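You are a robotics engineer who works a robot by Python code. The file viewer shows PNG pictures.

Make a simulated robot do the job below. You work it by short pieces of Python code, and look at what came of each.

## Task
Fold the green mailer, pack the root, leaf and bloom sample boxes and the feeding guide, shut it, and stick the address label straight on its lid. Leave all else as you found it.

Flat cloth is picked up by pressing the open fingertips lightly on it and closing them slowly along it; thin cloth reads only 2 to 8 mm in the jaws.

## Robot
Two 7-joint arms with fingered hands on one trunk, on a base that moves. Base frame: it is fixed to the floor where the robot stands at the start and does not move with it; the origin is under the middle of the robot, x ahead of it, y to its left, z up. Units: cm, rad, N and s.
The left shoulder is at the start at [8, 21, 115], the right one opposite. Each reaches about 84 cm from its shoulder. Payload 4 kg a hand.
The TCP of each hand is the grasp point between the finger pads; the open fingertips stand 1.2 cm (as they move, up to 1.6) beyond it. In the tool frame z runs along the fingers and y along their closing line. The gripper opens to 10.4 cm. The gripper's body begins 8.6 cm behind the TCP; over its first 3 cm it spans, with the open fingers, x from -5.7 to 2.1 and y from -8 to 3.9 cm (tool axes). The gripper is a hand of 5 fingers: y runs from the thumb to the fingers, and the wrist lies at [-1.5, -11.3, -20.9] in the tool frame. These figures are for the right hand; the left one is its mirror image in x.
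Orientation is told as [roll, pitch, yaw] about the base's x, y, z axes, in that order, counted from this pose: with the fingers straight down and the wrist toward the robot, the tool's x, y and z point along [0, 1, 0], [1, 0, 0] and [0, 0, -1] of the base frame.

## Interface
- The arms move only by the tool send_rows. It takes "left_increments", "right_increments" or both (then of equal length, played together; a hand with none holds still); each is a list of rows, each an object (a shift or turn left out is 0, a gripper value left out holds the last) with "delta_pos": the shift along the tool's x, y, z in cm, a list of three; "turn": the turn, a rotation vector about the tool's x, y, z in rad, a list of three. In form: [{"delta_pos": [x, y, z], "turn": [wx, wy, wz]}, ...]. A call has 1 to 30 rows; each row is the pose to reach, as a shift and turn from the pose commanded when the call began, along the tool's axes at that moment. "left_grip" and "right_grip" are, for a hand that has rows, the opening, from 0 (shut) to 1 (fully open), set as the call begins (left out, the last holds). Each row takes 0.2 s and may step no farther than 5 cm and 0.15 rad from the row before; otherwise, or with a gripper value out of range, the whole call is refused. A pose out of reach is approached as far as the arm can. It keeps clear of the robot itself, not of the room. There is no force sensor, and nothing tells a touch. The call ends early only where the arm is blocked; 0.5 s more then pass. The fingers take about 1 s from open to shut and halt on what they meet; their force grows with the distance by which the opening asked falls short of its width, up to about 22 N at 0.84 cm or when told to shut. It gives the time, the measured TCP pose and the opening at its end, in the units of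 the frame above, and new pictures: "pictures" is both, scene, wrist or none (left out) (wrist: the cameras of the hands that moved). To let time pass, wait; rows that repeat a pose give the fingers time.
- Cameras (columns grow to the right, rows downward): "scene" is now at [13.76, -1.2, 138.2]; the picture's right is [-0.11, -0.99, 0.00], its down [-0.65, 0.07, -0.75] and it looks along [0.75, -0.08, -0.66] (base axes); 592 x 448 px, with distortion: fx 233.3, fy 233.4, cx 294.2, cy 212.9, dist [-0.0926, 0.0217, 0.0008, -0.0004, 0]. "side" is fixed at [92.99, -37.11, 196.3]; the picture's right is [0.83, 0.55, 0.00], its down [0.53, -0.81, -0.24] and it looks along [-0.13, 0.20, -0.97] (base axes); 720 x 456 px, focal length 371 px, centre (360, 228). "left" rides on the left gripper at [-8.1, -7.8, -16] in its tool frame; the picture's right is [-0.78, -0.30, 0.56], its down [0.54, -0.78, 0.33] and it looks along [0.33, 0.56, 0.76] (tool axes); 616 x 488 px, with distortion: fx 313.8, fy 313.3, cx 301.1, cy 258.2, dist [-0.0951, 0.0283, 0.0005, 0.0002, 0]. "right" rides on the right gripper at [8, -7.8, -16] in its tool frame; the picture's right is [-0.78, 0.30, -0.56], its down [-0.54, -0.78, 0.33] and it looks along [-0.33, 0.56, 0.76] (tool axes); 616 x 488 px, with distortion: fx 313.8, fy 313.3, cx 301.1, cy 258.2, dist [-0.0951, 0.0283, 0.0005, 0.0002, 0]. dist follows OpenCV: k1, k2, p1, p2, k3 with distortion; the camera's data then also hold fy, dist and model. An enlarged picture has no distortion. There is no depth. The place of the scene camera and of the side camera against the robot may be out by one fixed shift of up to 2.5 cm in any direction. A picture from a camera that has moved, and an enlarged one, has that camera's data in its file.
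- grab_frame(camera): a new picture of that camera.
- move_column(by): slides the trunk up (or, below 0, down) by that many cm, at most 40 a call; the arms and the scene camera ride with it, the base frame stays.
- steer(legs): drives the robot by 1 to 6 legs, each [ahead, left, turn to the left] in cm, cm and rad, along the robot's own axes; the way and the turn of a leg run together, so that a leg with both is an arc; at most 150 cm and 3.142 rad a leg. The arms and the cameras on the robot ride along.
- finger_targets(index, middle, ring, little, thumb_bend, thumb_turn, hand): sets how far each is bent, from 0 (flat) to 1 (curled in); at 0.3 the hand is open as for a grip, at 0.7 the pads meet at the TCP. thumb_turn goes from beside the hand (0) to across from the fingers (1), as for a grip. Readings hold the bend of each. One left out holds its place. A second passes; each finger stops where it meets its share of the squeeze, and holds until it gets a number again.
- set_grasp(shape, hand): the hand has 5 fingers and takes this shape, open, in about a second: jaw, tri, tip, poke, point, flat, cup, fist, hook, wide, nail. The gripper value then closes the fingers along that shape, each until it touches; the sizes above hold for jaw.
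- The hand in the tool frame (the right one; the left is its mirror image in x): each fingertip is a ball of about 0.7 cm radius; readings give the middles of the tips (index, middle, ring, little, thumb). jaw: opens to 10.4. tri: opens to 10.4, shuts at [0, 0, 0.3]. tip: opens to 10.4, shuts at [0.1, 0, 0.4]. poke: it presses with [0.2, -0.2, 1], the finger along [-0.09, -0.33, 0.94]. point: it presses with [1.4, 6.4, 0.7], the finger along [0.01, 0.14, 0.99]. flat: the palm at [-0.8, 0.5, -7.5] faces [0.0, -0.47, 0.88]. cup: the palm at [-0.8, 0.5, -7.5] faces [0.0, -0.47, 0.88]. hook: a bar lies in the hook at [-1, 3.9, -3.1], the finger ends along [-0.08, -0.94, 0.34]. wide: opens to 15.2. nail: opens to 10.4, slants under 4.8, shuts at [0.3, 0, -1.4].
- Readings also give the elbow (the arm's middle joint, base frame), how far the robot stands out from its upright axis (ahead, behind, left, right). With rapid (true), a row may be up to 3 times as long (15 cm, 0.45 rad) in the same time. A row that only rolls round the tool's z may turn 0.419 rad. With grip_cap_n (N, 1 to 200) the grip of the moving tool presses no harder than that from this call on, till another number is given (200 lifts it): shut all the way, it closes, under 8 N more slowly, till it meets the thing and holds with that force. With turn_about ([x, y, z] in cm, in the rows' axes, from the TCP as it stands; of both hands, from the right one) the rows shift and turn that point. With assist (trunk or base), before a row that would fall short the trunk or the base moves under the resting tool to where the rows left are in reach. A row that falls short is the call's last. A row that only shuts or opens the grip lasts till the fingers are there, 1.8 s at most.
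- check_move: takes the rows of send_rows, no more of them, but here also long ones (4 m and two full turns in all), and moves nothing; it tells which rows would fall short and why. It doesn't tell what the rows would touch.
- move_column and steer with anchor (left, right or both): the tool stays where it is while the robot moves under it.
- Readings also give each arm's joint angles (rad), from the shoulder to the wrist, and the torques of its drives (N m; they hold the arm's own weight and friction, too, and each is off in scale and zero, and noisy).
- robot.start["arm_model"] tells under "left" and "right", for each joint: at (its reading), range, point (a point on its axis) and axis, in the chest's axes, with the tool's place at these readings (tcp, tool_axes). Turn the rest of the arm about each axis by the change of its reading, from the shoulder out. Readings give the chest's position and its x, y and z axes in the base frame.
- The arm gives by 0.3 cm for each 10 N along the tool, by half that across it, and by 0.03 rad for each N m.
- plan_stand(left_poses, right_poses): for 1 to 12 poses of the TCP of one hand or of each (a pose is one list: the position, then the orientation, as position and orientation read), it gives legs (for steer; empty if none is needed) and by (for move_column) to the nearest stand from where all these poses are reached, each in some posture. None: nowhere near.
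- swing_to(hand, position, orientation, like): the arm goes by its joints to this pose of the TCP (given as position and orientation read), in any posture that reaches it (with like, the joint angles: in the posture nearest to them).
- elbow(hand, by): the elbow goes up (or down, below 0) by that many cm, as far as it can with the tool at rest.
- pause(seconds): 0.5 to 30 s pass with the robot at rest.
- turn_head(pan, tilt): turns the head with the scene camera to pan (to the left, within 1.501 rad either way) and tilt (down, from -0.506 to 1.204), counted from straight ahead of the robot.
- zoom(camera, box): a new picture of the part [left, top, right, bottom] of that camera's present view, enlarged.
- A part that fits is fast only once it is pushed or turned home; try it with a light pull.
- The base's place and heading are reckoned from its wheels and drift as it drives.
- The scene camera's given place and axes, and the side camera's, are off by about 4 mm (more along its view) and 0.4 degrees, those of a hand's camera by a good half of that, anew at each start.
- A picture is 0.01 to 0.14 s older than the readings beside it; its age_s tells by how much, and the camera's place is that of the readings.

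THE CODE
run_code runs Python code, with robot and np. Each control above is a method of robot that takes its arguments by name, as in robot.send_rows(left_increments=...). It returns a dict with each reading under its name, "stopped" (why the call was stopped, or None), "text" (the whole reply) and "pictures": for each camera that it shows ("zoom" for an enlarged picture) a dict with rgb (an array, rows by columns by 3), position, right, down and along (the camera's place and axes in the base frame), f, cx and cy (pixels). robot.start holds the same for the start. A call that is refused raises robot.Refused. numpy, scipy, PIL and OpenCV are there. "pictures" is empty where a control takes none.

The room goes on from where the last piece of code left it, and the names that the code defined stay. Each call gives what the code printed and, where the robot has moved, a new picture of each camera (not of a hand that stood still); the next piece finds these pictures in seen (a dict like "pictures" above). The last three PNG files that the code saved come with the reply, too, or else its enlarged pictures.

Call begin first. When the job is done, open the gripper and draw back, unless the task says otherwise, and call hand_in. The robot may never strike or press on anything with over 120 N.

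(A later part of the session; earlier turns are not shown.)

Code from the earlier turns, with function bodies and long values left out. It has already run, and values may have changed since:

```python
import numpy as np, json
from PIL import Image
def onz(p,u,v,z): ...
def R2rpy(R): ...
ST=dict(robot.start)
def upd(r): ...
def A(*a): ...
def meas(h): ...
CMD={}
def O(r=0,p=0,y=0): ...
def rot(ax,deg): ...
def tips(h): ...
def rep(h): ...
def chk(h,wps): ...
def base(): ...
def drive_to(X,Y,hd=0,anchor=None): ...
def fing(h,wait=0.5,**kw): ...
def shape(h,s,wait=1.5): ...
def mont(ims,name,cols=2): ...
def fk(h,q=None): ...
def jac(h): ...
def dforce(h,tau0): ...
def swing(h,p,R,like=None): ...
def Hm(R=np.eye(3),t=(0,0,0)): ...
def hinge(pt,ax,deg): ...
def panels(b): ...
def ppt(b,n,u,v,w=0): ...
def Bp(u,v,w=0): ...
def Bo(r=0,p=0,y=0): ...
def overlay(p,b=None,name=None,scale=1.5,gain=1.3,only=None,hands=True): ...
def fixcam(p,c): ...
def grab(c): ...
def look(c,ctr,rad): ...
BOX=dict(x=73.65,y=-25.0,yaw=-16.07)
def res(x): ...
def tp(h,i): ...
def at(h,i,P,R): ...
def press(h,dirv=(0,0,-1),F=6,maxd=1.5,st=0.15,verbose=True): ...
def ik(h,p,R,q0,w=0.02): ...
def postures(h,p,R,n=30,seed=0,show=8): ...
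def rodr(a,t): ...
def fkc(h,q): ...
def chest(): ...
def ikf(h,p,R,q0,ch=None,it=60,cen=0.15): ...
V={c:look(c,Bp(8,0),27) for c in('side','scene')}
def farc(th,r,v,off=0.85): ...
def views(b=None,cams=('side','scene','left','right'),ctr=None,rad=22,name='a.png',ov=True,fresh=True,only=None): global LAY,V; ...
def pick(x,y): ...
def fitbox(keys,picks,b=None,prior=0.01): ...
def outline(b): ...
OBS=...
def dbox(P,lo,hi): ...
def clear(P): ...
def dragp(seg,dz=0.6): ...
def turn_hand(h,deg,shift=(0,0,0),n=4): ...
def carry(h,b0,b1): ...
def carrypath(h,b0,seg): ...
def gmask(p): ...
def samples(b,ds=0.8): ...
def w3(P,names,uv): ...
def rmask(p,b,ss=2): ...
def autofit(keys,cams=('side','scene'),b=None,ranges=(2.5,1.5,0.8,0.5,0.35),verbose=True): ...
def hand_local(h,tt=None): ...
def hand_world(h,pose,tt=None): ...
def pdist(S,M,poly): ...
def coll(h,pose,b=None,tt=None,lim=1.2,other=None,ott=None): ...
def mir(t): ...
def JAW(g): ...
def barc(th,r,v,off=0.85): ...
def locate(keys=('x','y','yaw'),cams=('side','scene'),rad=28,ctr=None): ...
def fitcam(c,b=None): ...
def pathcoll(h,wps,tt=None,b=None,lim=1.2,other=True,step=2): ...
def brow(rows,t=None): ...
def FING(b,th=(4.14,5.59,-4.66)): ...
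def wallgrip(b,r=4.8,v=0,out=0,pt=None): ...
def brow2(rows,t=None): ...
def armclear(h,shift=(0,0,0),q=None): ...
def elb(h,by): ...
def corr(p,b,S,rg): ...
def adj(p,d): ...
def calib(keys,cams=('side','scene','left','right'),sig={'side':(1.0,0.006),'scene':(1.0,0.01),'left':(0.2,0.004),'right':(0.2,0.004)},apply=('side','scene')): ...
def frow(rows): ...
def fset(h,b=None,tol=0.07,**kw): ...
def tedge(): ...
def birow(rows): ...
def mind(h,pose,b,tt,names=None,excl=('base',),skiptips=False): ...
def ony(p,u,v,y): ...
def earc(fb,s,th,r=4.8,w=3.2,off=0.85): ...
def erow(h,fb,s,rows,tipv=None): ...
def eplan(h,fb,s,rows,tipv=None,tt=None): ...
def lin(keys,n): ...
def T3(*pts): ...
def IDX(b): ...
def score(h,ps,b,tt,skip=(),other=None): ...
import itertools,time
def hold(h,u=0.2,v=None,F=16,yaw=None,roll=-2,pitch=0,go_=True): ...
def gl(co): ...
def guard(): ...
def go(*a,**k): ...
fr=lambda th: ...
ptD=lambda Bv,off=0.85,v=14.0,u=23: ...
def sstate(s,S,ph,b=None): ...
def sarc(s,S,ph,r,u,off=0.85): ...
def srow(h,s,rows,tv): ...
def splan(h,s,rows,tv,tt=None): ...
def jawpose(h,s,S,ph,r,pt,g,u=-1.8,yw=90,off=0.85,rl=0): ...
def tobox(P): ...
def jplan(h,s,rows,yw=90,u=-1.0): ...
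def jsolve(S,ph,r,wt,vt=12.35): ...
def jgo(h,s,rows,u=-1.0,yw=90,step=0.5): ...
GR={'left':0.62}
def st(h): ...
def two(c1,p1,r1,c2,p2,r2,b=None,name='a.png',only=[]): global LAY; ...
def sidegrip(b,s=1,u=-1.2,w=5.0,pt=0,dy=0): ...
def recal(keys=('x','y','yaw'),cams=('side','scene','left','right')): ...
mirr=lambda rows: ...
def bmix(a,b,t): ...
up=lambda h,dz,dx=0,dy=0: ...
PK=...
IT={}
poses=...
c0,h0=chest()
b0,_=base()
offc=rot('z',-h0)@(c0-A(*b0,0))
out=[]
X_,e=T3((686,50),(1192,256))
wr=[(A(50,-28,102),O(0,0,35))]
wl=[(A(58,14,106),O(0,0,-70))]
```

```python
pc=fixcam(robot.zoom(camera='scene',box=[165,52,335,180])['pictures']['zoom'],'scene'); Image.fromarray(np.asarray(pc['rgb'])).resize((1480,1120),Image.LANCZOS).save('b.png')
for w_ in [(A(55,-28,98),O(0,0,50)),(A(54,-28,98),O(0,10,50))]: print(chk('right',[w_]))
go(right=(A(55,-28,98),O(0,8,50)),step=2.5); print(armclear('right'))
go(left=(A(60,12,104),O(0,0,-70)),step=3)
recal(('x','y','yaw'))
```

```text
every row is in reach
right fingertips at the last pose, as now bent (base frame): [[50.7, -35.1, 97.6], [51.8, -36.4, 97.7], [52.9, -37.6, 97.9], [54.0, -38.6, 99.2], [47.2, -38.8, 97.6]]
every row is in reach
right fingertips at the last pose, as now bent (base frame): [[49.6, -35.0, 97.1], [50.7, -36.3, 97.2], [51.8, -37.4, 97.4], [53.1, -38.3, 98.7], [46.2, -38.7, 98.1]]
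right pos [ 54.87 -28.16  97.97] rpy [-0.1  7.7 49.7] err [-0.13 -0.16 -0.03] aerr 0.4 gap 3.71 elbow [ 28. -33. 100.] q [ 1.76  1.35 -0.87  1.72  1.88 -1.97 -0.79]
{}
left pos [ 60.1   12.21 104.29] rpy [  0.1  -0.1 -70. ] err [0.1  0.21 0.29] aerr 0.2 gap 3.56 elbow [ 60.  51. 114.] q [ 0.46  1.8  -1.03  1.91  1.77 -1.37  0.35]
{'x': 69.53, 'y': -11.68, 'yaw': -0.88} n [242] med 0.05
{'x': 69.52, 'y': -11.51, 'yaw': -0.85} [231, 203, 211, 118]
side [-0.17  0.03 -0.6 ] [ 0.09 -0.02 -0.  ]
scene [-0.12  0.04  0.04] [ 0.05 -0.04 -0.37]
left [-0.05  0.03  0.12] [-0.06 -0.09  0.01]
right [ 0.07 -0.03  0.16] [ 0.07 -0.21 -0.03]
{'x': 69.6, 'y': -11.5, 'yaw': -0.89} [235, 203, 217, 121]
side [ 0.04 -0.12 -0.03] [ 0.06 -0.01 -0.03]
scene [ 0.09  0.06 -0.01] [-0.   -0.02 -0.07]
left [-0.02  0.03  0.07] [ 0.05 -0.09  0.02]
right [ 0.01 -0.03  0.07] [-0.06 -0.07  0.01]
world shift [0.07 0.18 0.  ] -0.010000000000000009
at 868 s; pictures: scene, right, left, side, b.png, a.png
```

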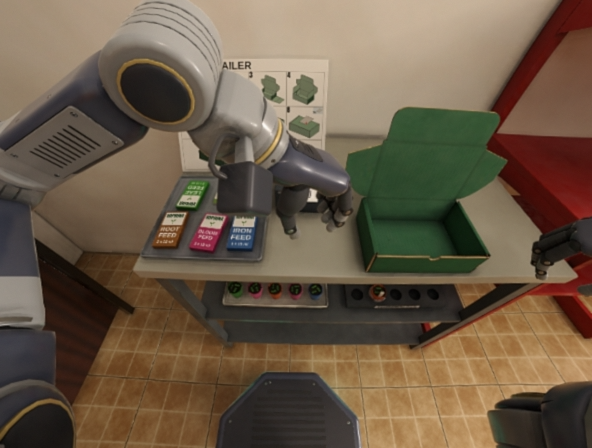

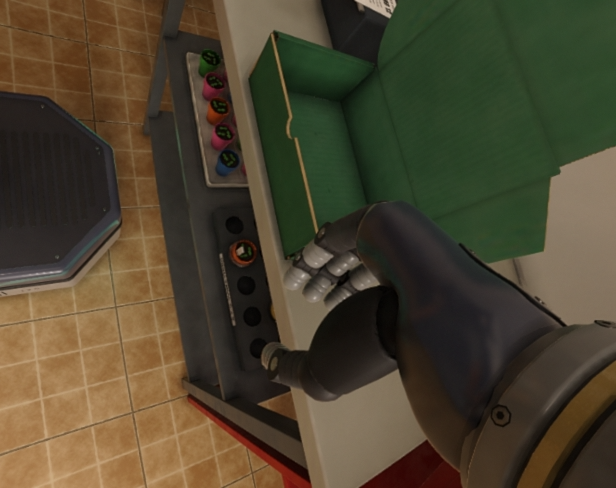

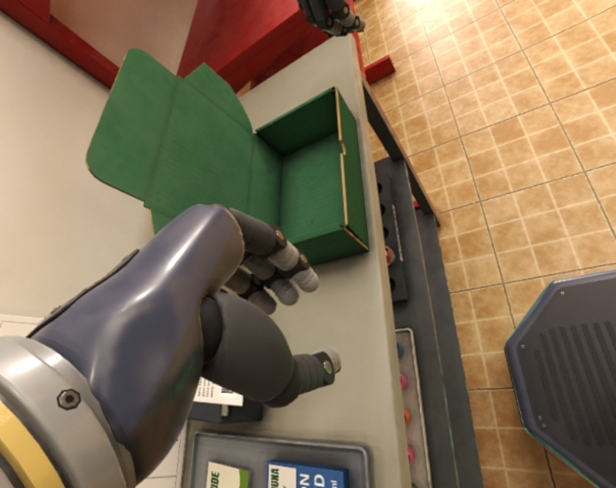

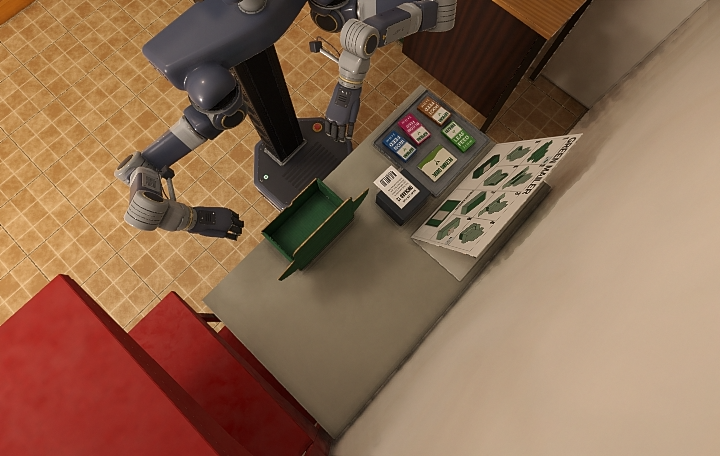

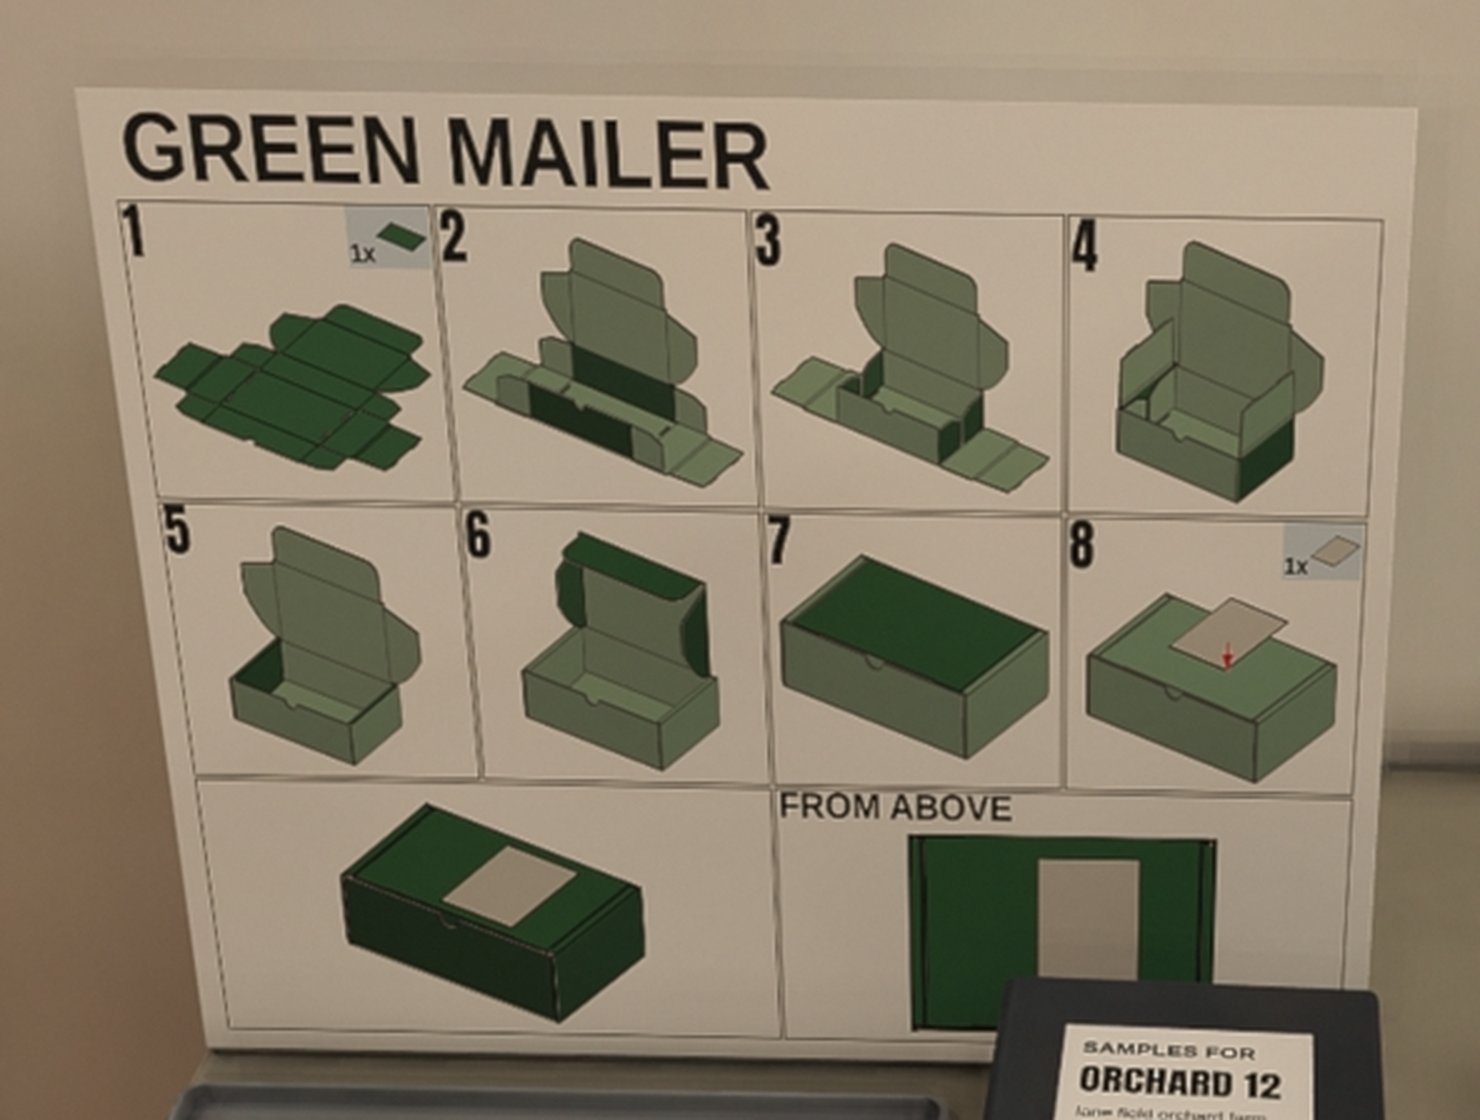

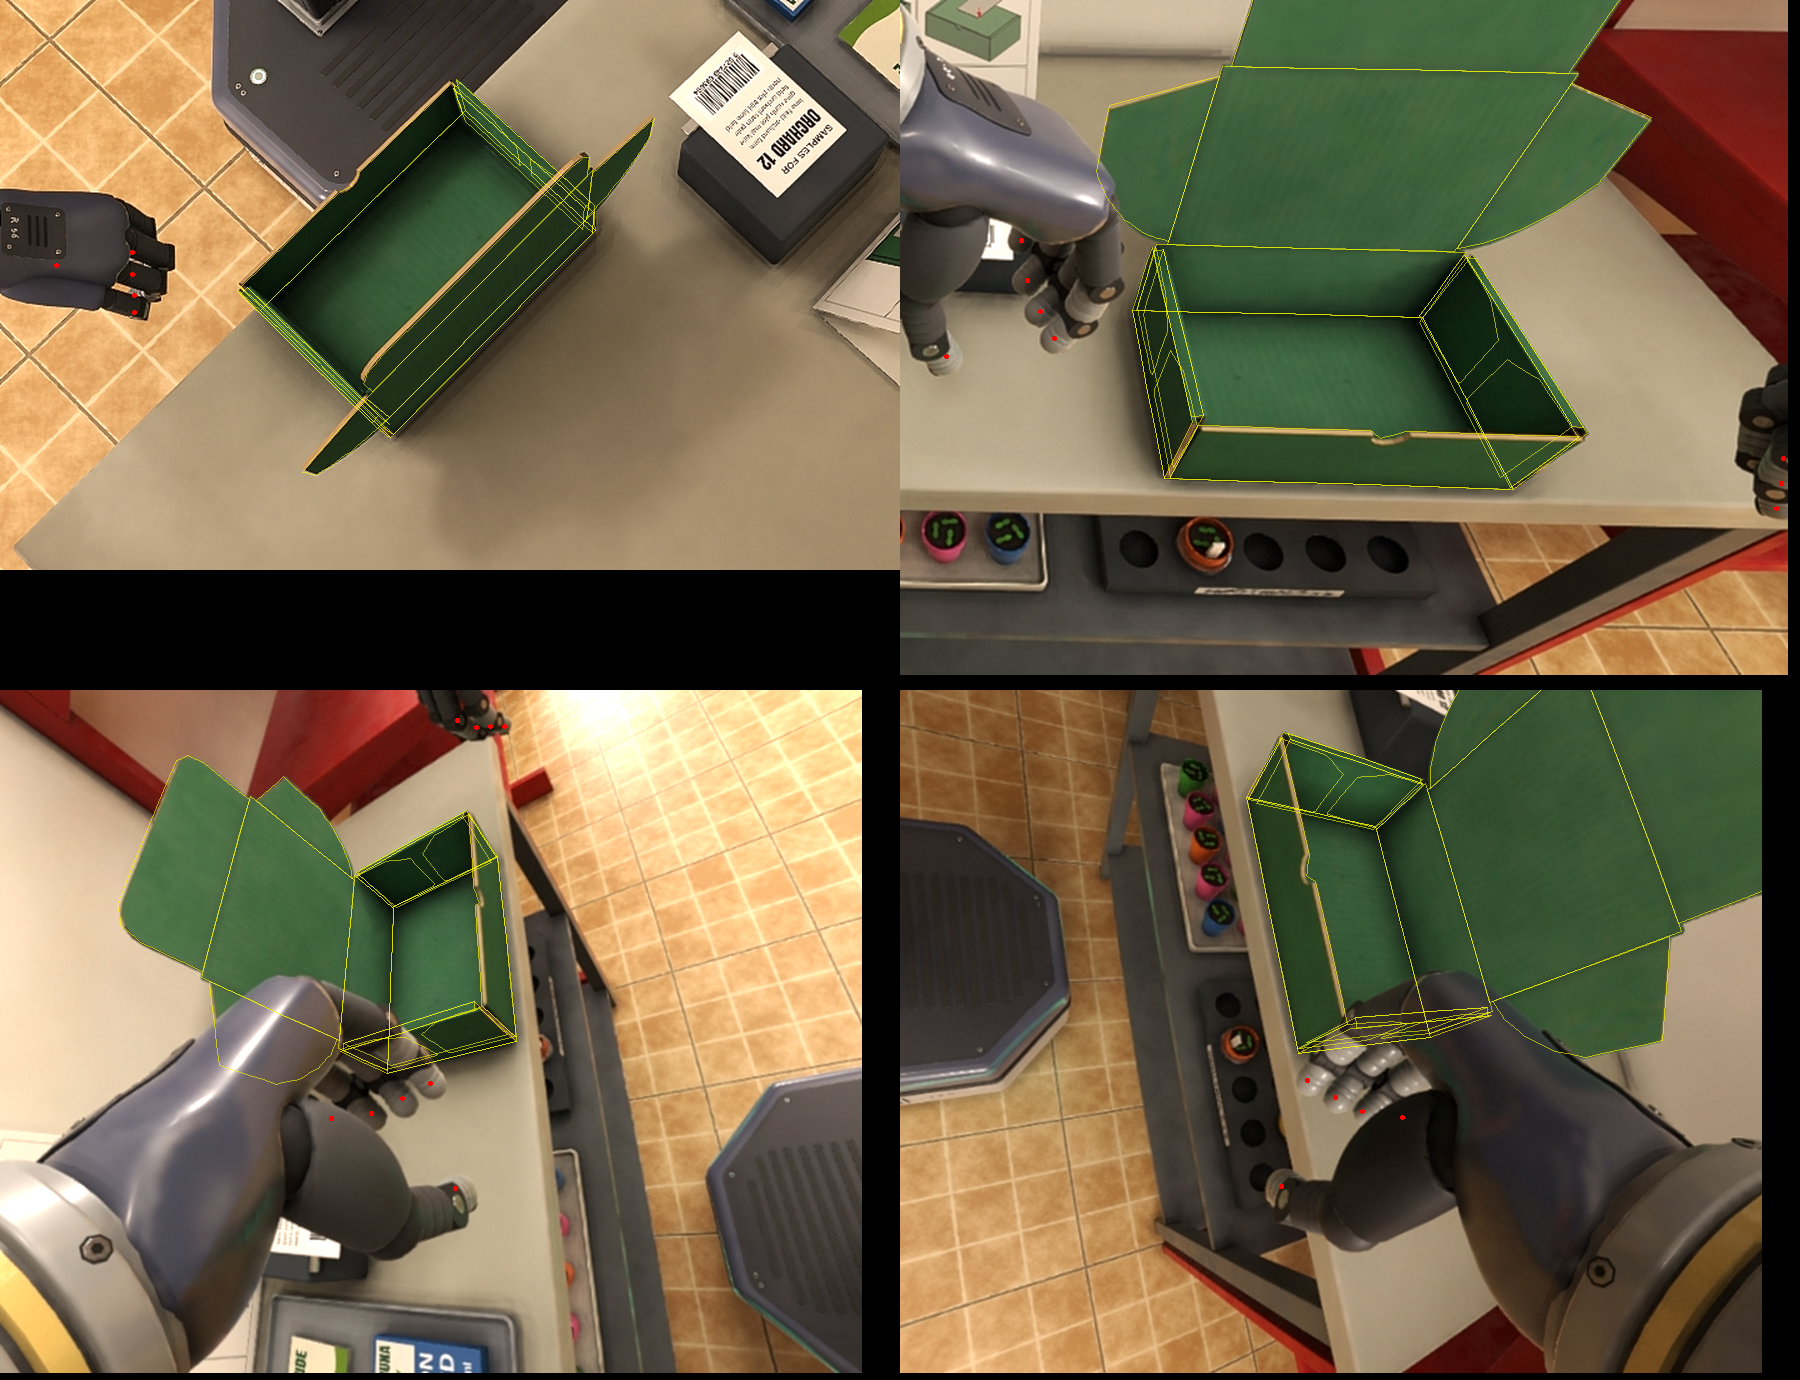

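```python
wl=[(A(66,34,102),O(0,0,-85)),(A(69,48,97),O(0,0,-90))]; print(chk('left',wl))
go(left=wl,step=3,lg=0.72); GR['left']=0.72; print(armclear('left'))
two('left',A(74,36,87.5),11,'scene',A(76,37,87.5),14)
```

```text
every row is in reach
left fingertips at the last pose, as now bent (base frame): [[75.3, 32.9, 96.7], [77.0, 32.6, 96.7], [78.6, 32.2, 97.1], [80.1, 31.8, 98.3], [76.8, 37.9, 96.8]]
left pos [68.94 48.01 97.24] rpy [  0.3  -0.2 -90.2] err [-0.06  0.01  0.24] aerr 0.4 gap 7.49 elbow [ 43.  66. 106.] q [ 1.2   1.53 -1.13  1.38  2.1  -1.82 -1.21]
{}
at 871 s; pictures: scene, left, side, a.png
```

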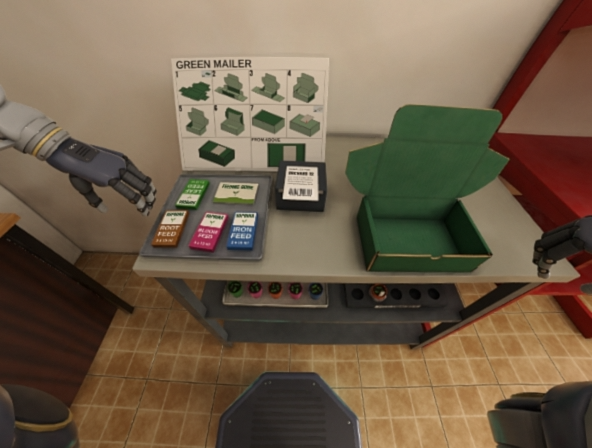

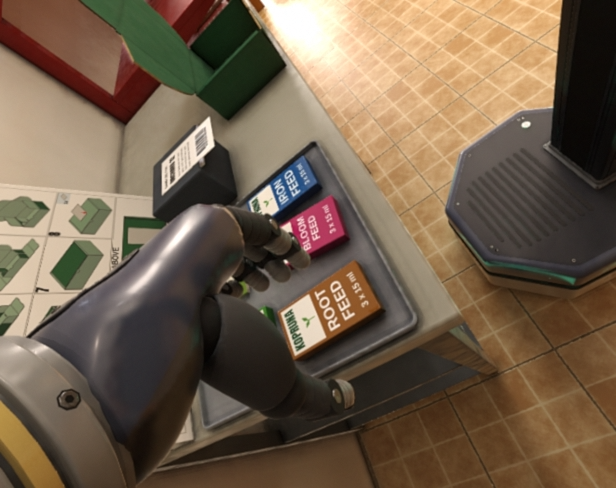

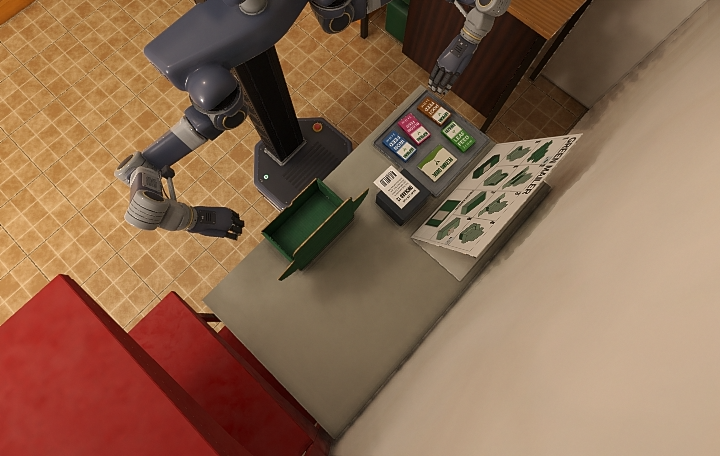

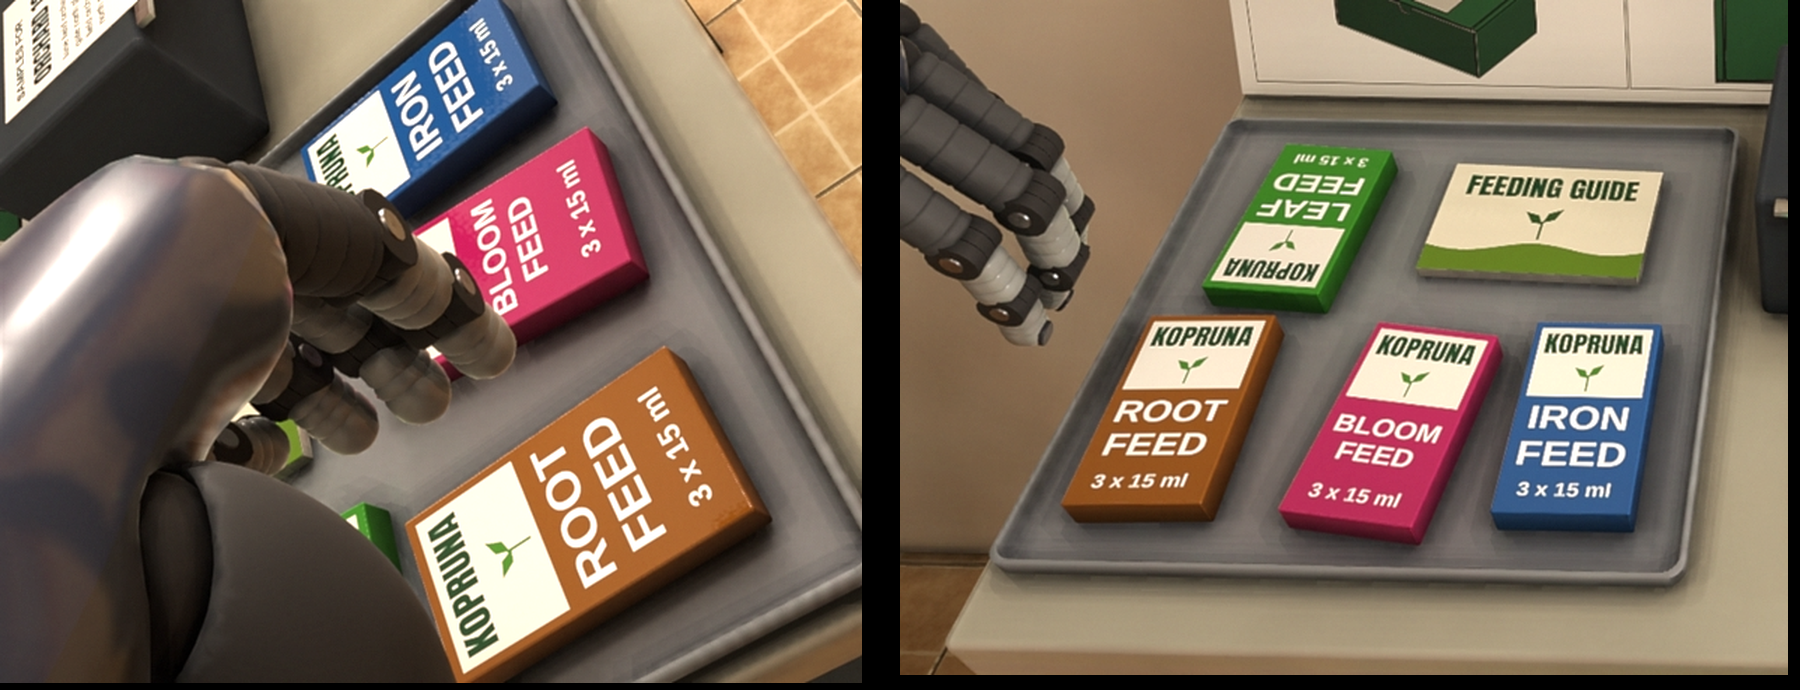

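```python
for n,a,b in [('ROOT FL top',(759,503),(1061,503)),('ROOT FL bot',(772,520),(1066,520)),('ROOT FR top',(665,347),(1205,506)),('ROOT FR bot',(685,367),(1212,521)),('ROOT BR top',(406,523),(1278,317)),
  ('BLOOM FL top',(630,260),(1280,511)),('BLOOM FL bot',(649,277),(1283,528)),('BLOOM FR top',(588,127),(1416,528)),('IRON FL top',(538,87),(1493,513)),('IRON FL bot',(557,103),(1495,529)),('LEAF FR top',(362,503),(1320,298))]:
    print(n,T3(a,b))
zt=88.05
PS={'ROOT':[(1061,503),(1205,506),(1278,317),(1149,316)],'BLOOM':[(1280,511),(1416,528),(1501,336),(1378,324)],'IRON':[(1493,513),(1634,517),(1663,324),(1537,323)],'LEAF':[(1203,288),(1320,298),(1394,151),(1286,144)],'GUIDE':[(1418,268),(1640,276),(1663,172),(1457,164)]}
for n in PS:
    C=np.array([onz(*pick(*a),87.1 if n=='GUIDE' else zt) for a in PS[n]]); c=C.mean(0); d=(C[2]+C[3]-C[0]-C[1])/2; e=(C[0]+C[3]-C[1]-C[2])/2
    print(n,c,'%.1f %.1f %.2f %.2f'%(np.degrees(np.arctan2(d[1],d[0])),np.degrees(np.arctan2(-e[0],e[1])),np.linalg.norm(d),np.linalg.norm(e)),C[:,:2].round(1).tolist())
print('rim left', [onz(*pick(*a),87.2) for a in[(700,662),(800,600),(997,550),(1228,122)]])
print('guide thick',onz(*pick(1418,268),87.1),onz(*pick(1420,277),86.5))
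```

```text
ROOT FL top (array([66.84, 46.36, 87.97]), np.float64(0.12))
ROOT FL bot (array([66.85, 46.58, 86.93]), np.float64(0.01))
ROOT FR top (array([67.18, 40.91, 87.56]), np.float64(0.02))
ROOT FR bot (array([67.22, 41.12, 86.36]), np.float64(0.04))
ROOT BR top (array([77.07, 41.17, 87.65]), np.float64(0.07))
BLOOM FL top (array([66.91, 37.81, 87.68]), np.float64(0.03))
BLOOM FL bot (array([66.83, 38.01, 86.63]), np.float64(0.01))
BLOOM FR top (array([66.23, 32.33, 87.55]), np.float64(0.1))
IRON FL top (array([67.05, 29.47, 87.53]), np.float64(0.04))
IRON FL bot (array([66.96, 29.6 , 86.49]), np.float64(0.05))
LEAF FR top (array([78.39, 39.67, 87.62]), np.float64(0.0))
ROOT [71.84 43.62 88.05] 2.0 0.1 9.90 5.70 [[66.9, 46.3], [66.9, 40.6], [76.8, 40.9], [76.8, 46.7]]
BLOOM [71.28 34.24 88.05] -7.2 -6.5 9.91 5.57 [[66.7, 37.6], [66.0, 32.1], [75.9, 30.8], [76.5, 36.4]]
IRON [71.72 26.57 88.05] 0.5 -0.1 9.99 5.55 [[66.8, 29.3], [66.7, 23.8], [76.7, 23.8], [76.7, 29.4]]
LEAF [83.27 41.83 88.05] -3.7 -4.8 10.06 5.54 [[78.5, 44.9], [78.0, 39.4], [88.1, 38.7], [88.5, 44.3]]
GUIDE [84.38 30.61 87.1 ] -1.5 -1.9 7.34 10.53 [[80.9, 36.0], [80.6, 25.5], [87.9, 25.2], [88.2, 35.8]]
rim left [array([70.1 , 48.96, 87.2 ]), array([67.1 , 48.75, 87.2 ]), array([65.26, 48.47, 87.2 ]), array([91.18, 48.48, 87.2 ])]
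guide thick [80.87 35.96 87.1 ] [80.85 36.02 86.5 ]
at 871 s; pictures: none, as the robot has not moved
```

```python
IT['ROOT'].update(c=A(72.05,43.8,87.65),yaw=0.8); IT['BLOOM'].update(c=A(71.6,34.45,87.65),yaw=-6.9); IT['LEAF'].update(c=A(83.7,42.05,87.65),yaw=-4.2); IT['GUIDE'].update(c=A(84.45,30.65,87.05),yaw=-1.7)
OBS['tray']=((64,22,86),(93,50,86.45))
def goc(h,ps,step=1.0,n=1,**k):
    go(**{h:ps},step=step,quiet=True,**k)
    for i in range(n):
        e=meas(h)[0]-ps[0]
        if np.linalg.norm(e)>0.12: go(**{h:(CMD[h][0]-np.clip(e,-0.5,0.5),ps[1])},step=0.5,quiet=True)
    print(h,'at',meas(h)[0],'want',ps[0])
def gpose(n,dz=0,dy=0):
    it=IT[n]; Rz=rot('z',it['yaw']); return (it['c']+Rz@A(-0.3,dy,0)+A(0,0,dz),O(0,0,-90+it['yaw']))
go(left=gpose('ROOT',4,-0.12),lg=0.63,step=2,quiet=True); goc('left',gpose('ROOT',2,-0.12))
err=CMD['left'][0]-gpose('ROOT',2,-0.12)[0]
go(left=(gpose('ROOT',0.05,-0.12)[0]+err,gpose('ROOT')[1]),step=0.5); print(tips('left'))
two('left',A(72,44,87.5),7,'scene',A(72,44,87.5),7)
```

```text
left at [71.82 43.74 89.62] want [71.75 43.68 89.65]
left pos [71.39 43.68 88.01] rpy [  0.2   0.4 -89.2] err [-0.15  0.01  0.41] aerr 0.5 gap 6.53 elbow [ 45.  64. 101.] q [ 1.13  1.36 -1.28  1.44  1.93 -1.62 -1.21]
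[[70.82 39.72 87.62]
 [72.57 39.7  87.54]
 [74.29 39.7  87.96]
 [75.64 39.37 89.22]
 [71.33 47.77 87.72]]
at 875 s; pictures: scene, left, side, a.png
```

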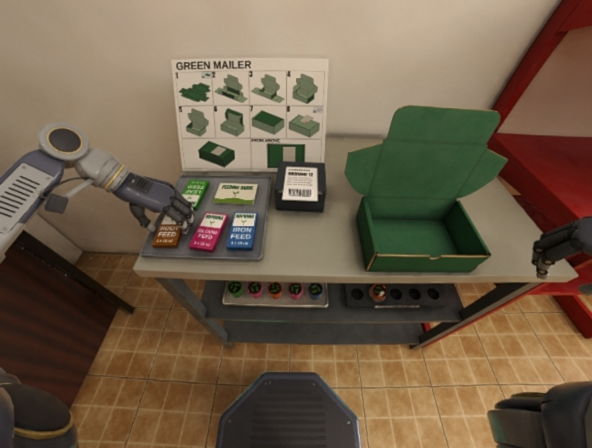

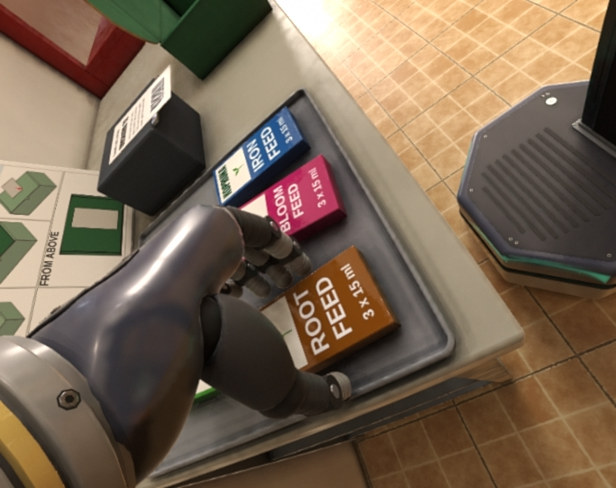

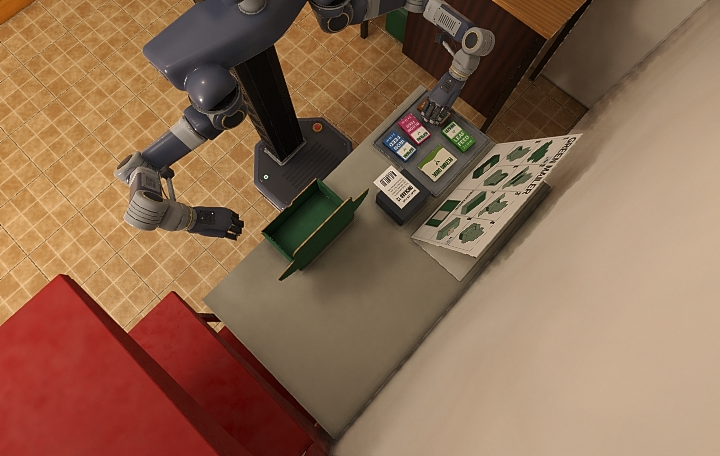

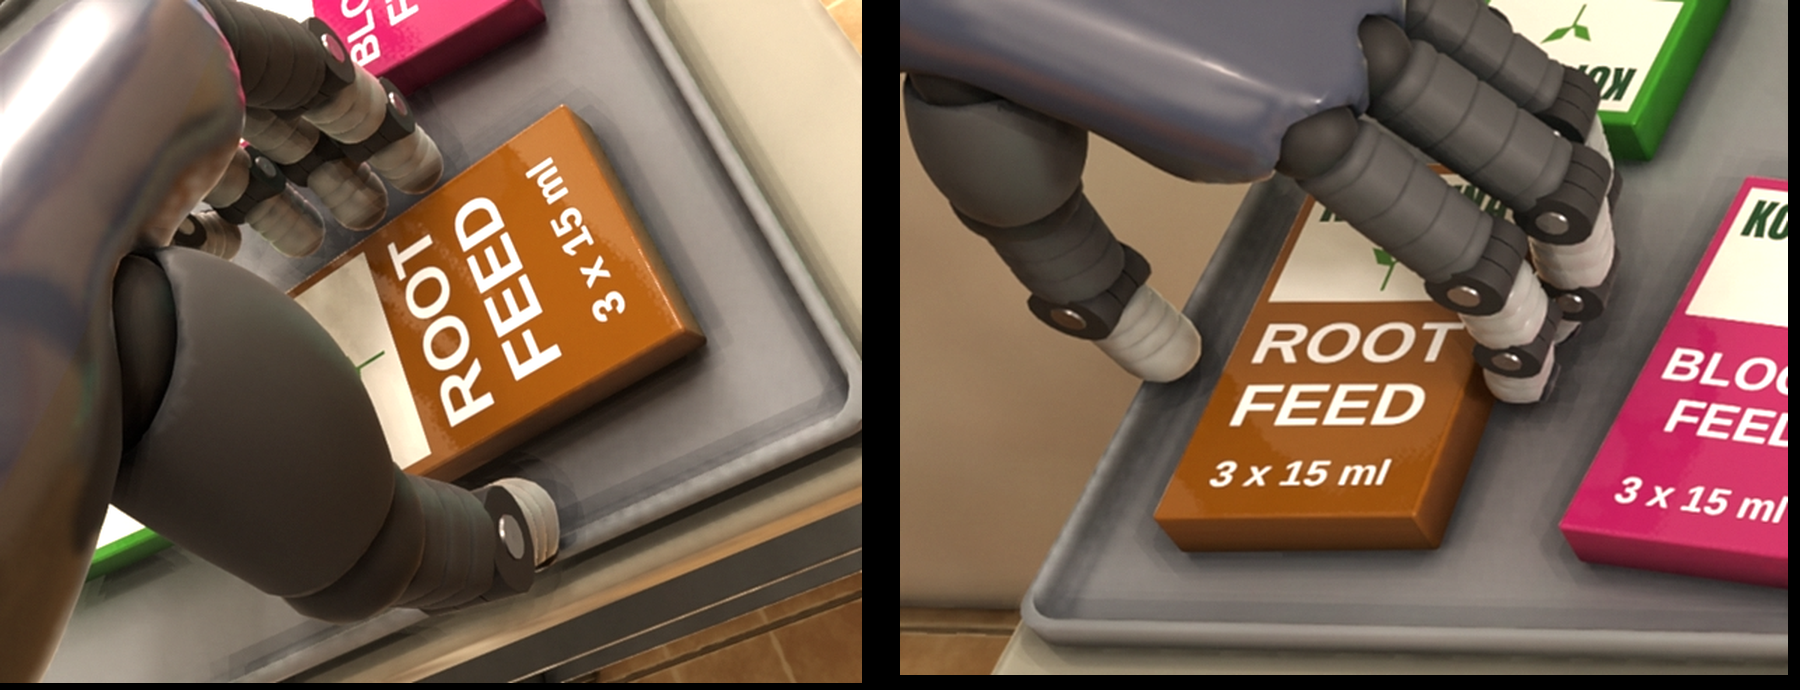

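```python
go(left=CMD['left'],lg=0.565,quiet=True); print(tips('left')[[0,1,4]],meas('left')[0]-CMD['left'][0])
for i in range(3):
    dz=tips('left')[[0,1],2].mean()-87.27
    if dz<0.08: break
    go(left=(CMD['left'][0]-A(0,0,min(dz,0.25)),CMD['left'][1]),quiet=True); print(tips('left')[[0,1,4]],meas('left')[0]-CMD['left'][0])
go(left=CMD['left'],lg=0.0,cap=10,quiet=True); upd(robot.pause(seconds=0.5)); print(ST['left_finger_gap'],tips('left'))
go(left=up('left',3),step=0.6); print(ST['left_finger_gap'])
two('left',meas('left')[0],7,'scene',meas('left')[0],7)
```

```text
[[70.87 40.14 87.29]
 [72.67 40.01 87.31]
 [71.42 47.47 87.35]] [-0.06  0.04  0.08]
4.95 [[71.07 40.8  87.25]
 [72.8  40.63 87.18]
 [74.51 40.62 87.54]
 [75.83 41.07 88.86]
 [71.5  47.28 87.33]]
left pos [71.51 43.7  90.71] rpy [  0.2  -0.1 -89.2] err [-0.03  0.03  0.11] aerr 0.2 gap 4.92 elbow [ 46.  64. 102.] q [ 1.11  1.4  -1.22  1.43  1.97 -1.67 -1.18]
4.92
at 879 s; pictures: scene, left, side, a.png
```

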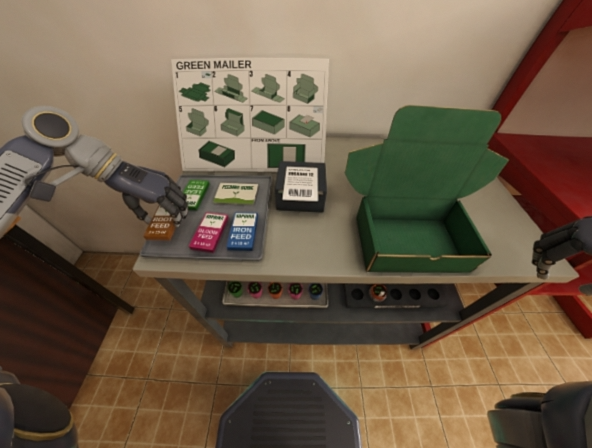

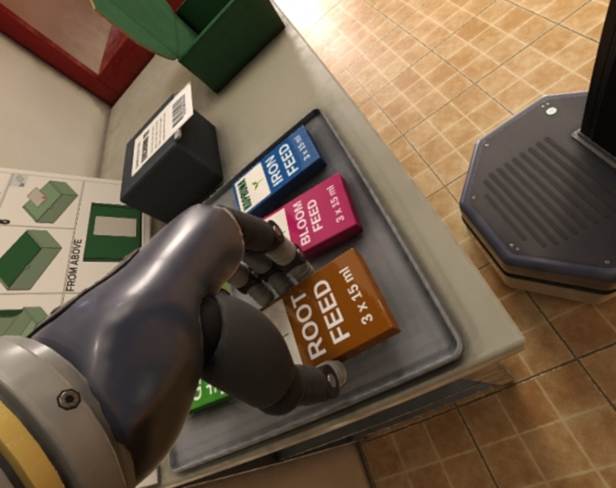

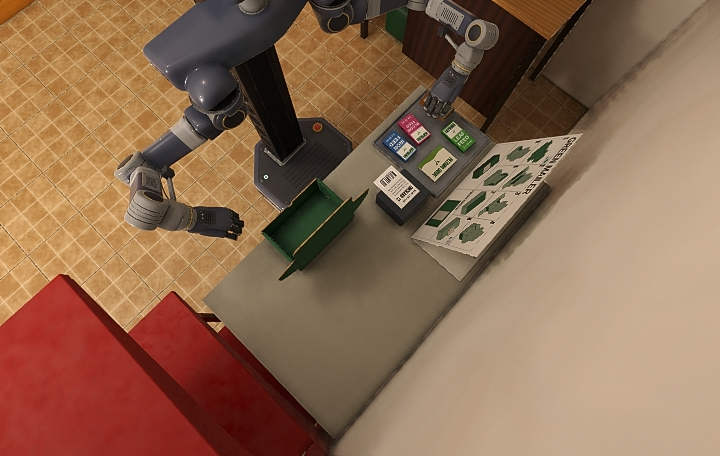

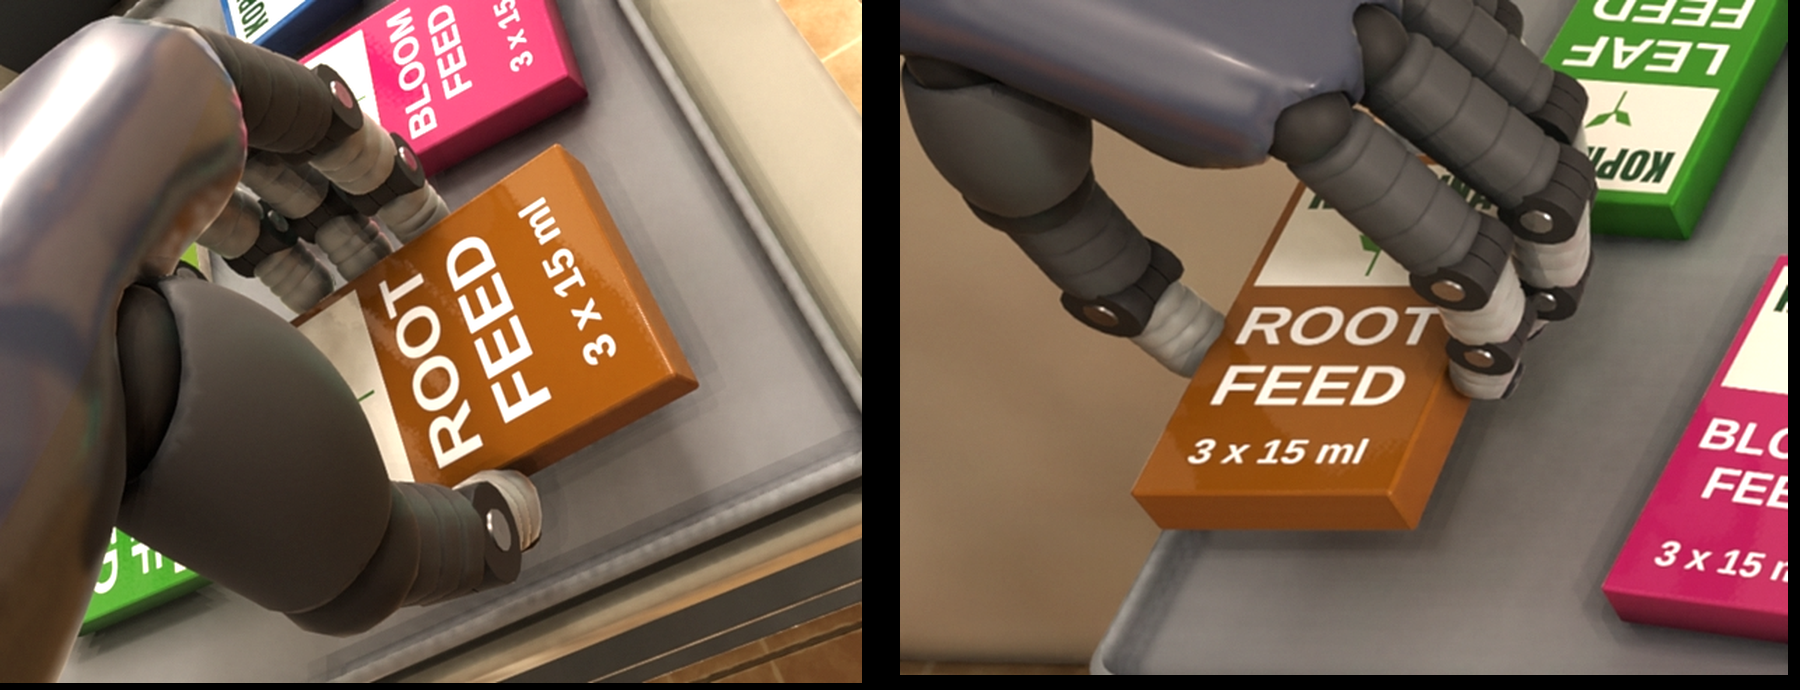

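```python
def inhand(a,b,zt,L=9.95):
    Pa=onz(*pick(*a),zt); Pb=onz(*pick(*b),zt); e=(Pa-Pb)/np.linalg.norm(Pa-Pb); d=A(e[1],-e[0],0); c=(Pa+Pb)/2+d*L/2
    p,R=meas('left'); yaw=np.degrees(np.arctan2(d[1],d[0])); hy=np.degrees(R2rpy(R))[2]
    print('centre',c,'yaw %.1f'%yaw,'w %.2f'%np.linalg.norm(Pa-Pb),'off',c-p); return R.T@(A(c[0],c[1],p[2])-p),yaw-hy
offv,dyaw=inhand((681,372),(556,143),90.68); print(offv,dyaw)
def ppose(u,v,z,offv,dyaw):
    R=O(0,0,BOX['yaw']-dyaw); c=Bp(u,v); c[2]=z; return (c-R@offv,R)
pp=ppose(1.3,-3.6,87.72,offv,dyaw); print(pp[0],coll('left',pp))
wl=[(A(69,40,98.5),CMD['left'][1]),(A(66.5,25,98.5),pp[1]),(A(66.5,0,98.5),pp[1]),(pp[0]+A(-1,0,10.5),pp[1]),(pp[0]+A(0,0,5),pp[1]),(pp[0]+A(0,0,1.2),pp[1])]
pathcoll('left',wl); print(chk('left',wl))
```

```text
centre [72.14 44.25 90.68] yaw 2.2 w 5.49 off [ 0.62  0.55 -0.03]
[ 0.63 -0.55  0.  ] 91.39076931644212
[ 70.19 -15.64  87.72] base-middleT 0.2; base-middle2 0.6; L-palm 1.2; EBr-middle2 1.0; Ir-middle2 0.7; TABLE-middleT 0.4
  36 [ 70.19 -15.64  92.72] Jr-middle2 0.7; Ir-middle2 0.7
  37 [ 70.19 -15.64  90.82] EBr-middle2 1.0; Jr-middle1 0.8; Ir-middle2 0.7
  38 [ 70.19 -15.64  88.92] EBr-middle2 1.0; Jr-middle1 1.1; Ir-middle2 0.7
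every row is in reach
left fingertips at the last pose, as now bent (base frame): [[65.1, -30.5, 88.6], [66.8, -30.8, 88.6], [68.3, -31.3, 89.0], [69.9, -31.2, 90.2], [67.1, -24.2, 88.7]]
at 879 s; pictures: scene, side
```

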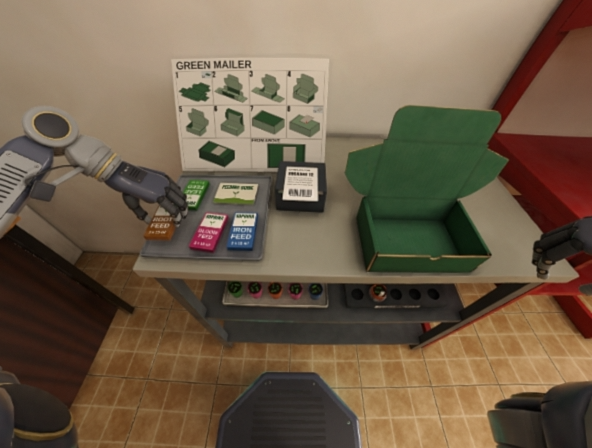

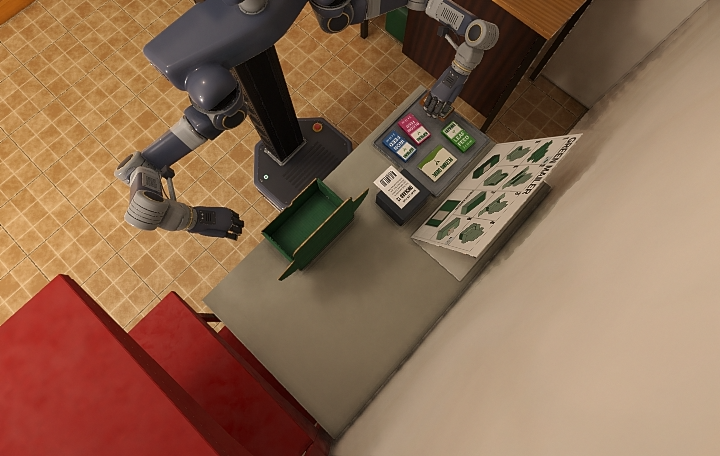

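```python
pp=ppose(1.3,-3.4,87.72,offv,dyaw)
wl=[(A(69,40,98.5),CMD['left'][1]),(A(66.5,25,98.5),pp[1]),(A(66.5,0,98.5),pp[1]),(pp[0]+A(-1,0,10.5),pp[1]),(pp[0]+A(0,0,5),pp[1])]
go(left=wl,step=2.0); print(armclear('left'))
goc('left',(pp[0]+A(0,0,1.0),pp[1]),step=1.0)
go(left=up('left',-1.0),step=0.35); print(ST['left_finger_gap'])
go(left=CMD['left'],lg=0.58,quiet=True); upd(robot.pause(seconds=0.5)); print(ST['left_finger_gap'])
go(left=up('left',3),step=0.7,quiet=True); go(left=[up('left',7.5,-1,1),(A(66.5,5,99),CMD['left'][1])],step=2.5)
views(ctr=Bp(0,0,2),rad=14)
```

```text
left pos [ 70.15 -15.38  92.72] rpy [  0.1  -0.1 -92.2] err [-0.05  0.06 -0.  ] aerr 0.2 gap 4.92 elbow [ 62.  24. 110.] q [-0.5   1.66 -1.47  0.66  1.84 -1.12 -0.5 ]
{'T': 1.9}
left at [ 70.4  -15.49  88.74] want [ 70.2  -15.44  88.72]
left pos [ 70.19 -15.64  87.76] rpy [  0.1   0.1 -92.2] err [-0.09 -0.07  0.06] aerr 0.1 gap 4.9 elbow [ 62.  24. 107.] q [-0.5   1.57 -1.47  0.67  1.79 -1.05 -0.52]
4.9
5.95
left pos [66.48  4.97 99.11] rpy [  0.1  -0.1 -92.2] err [-0.02 -0.03  0.11] aerr 0.1 gap 5.95 elbow [ 63.  45. 113.] q [ 0.22  1.81 -1.33  1.47  1.99 -1.21 -0.31]
at 897 s; pictures: scene, left, side, a.png
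```

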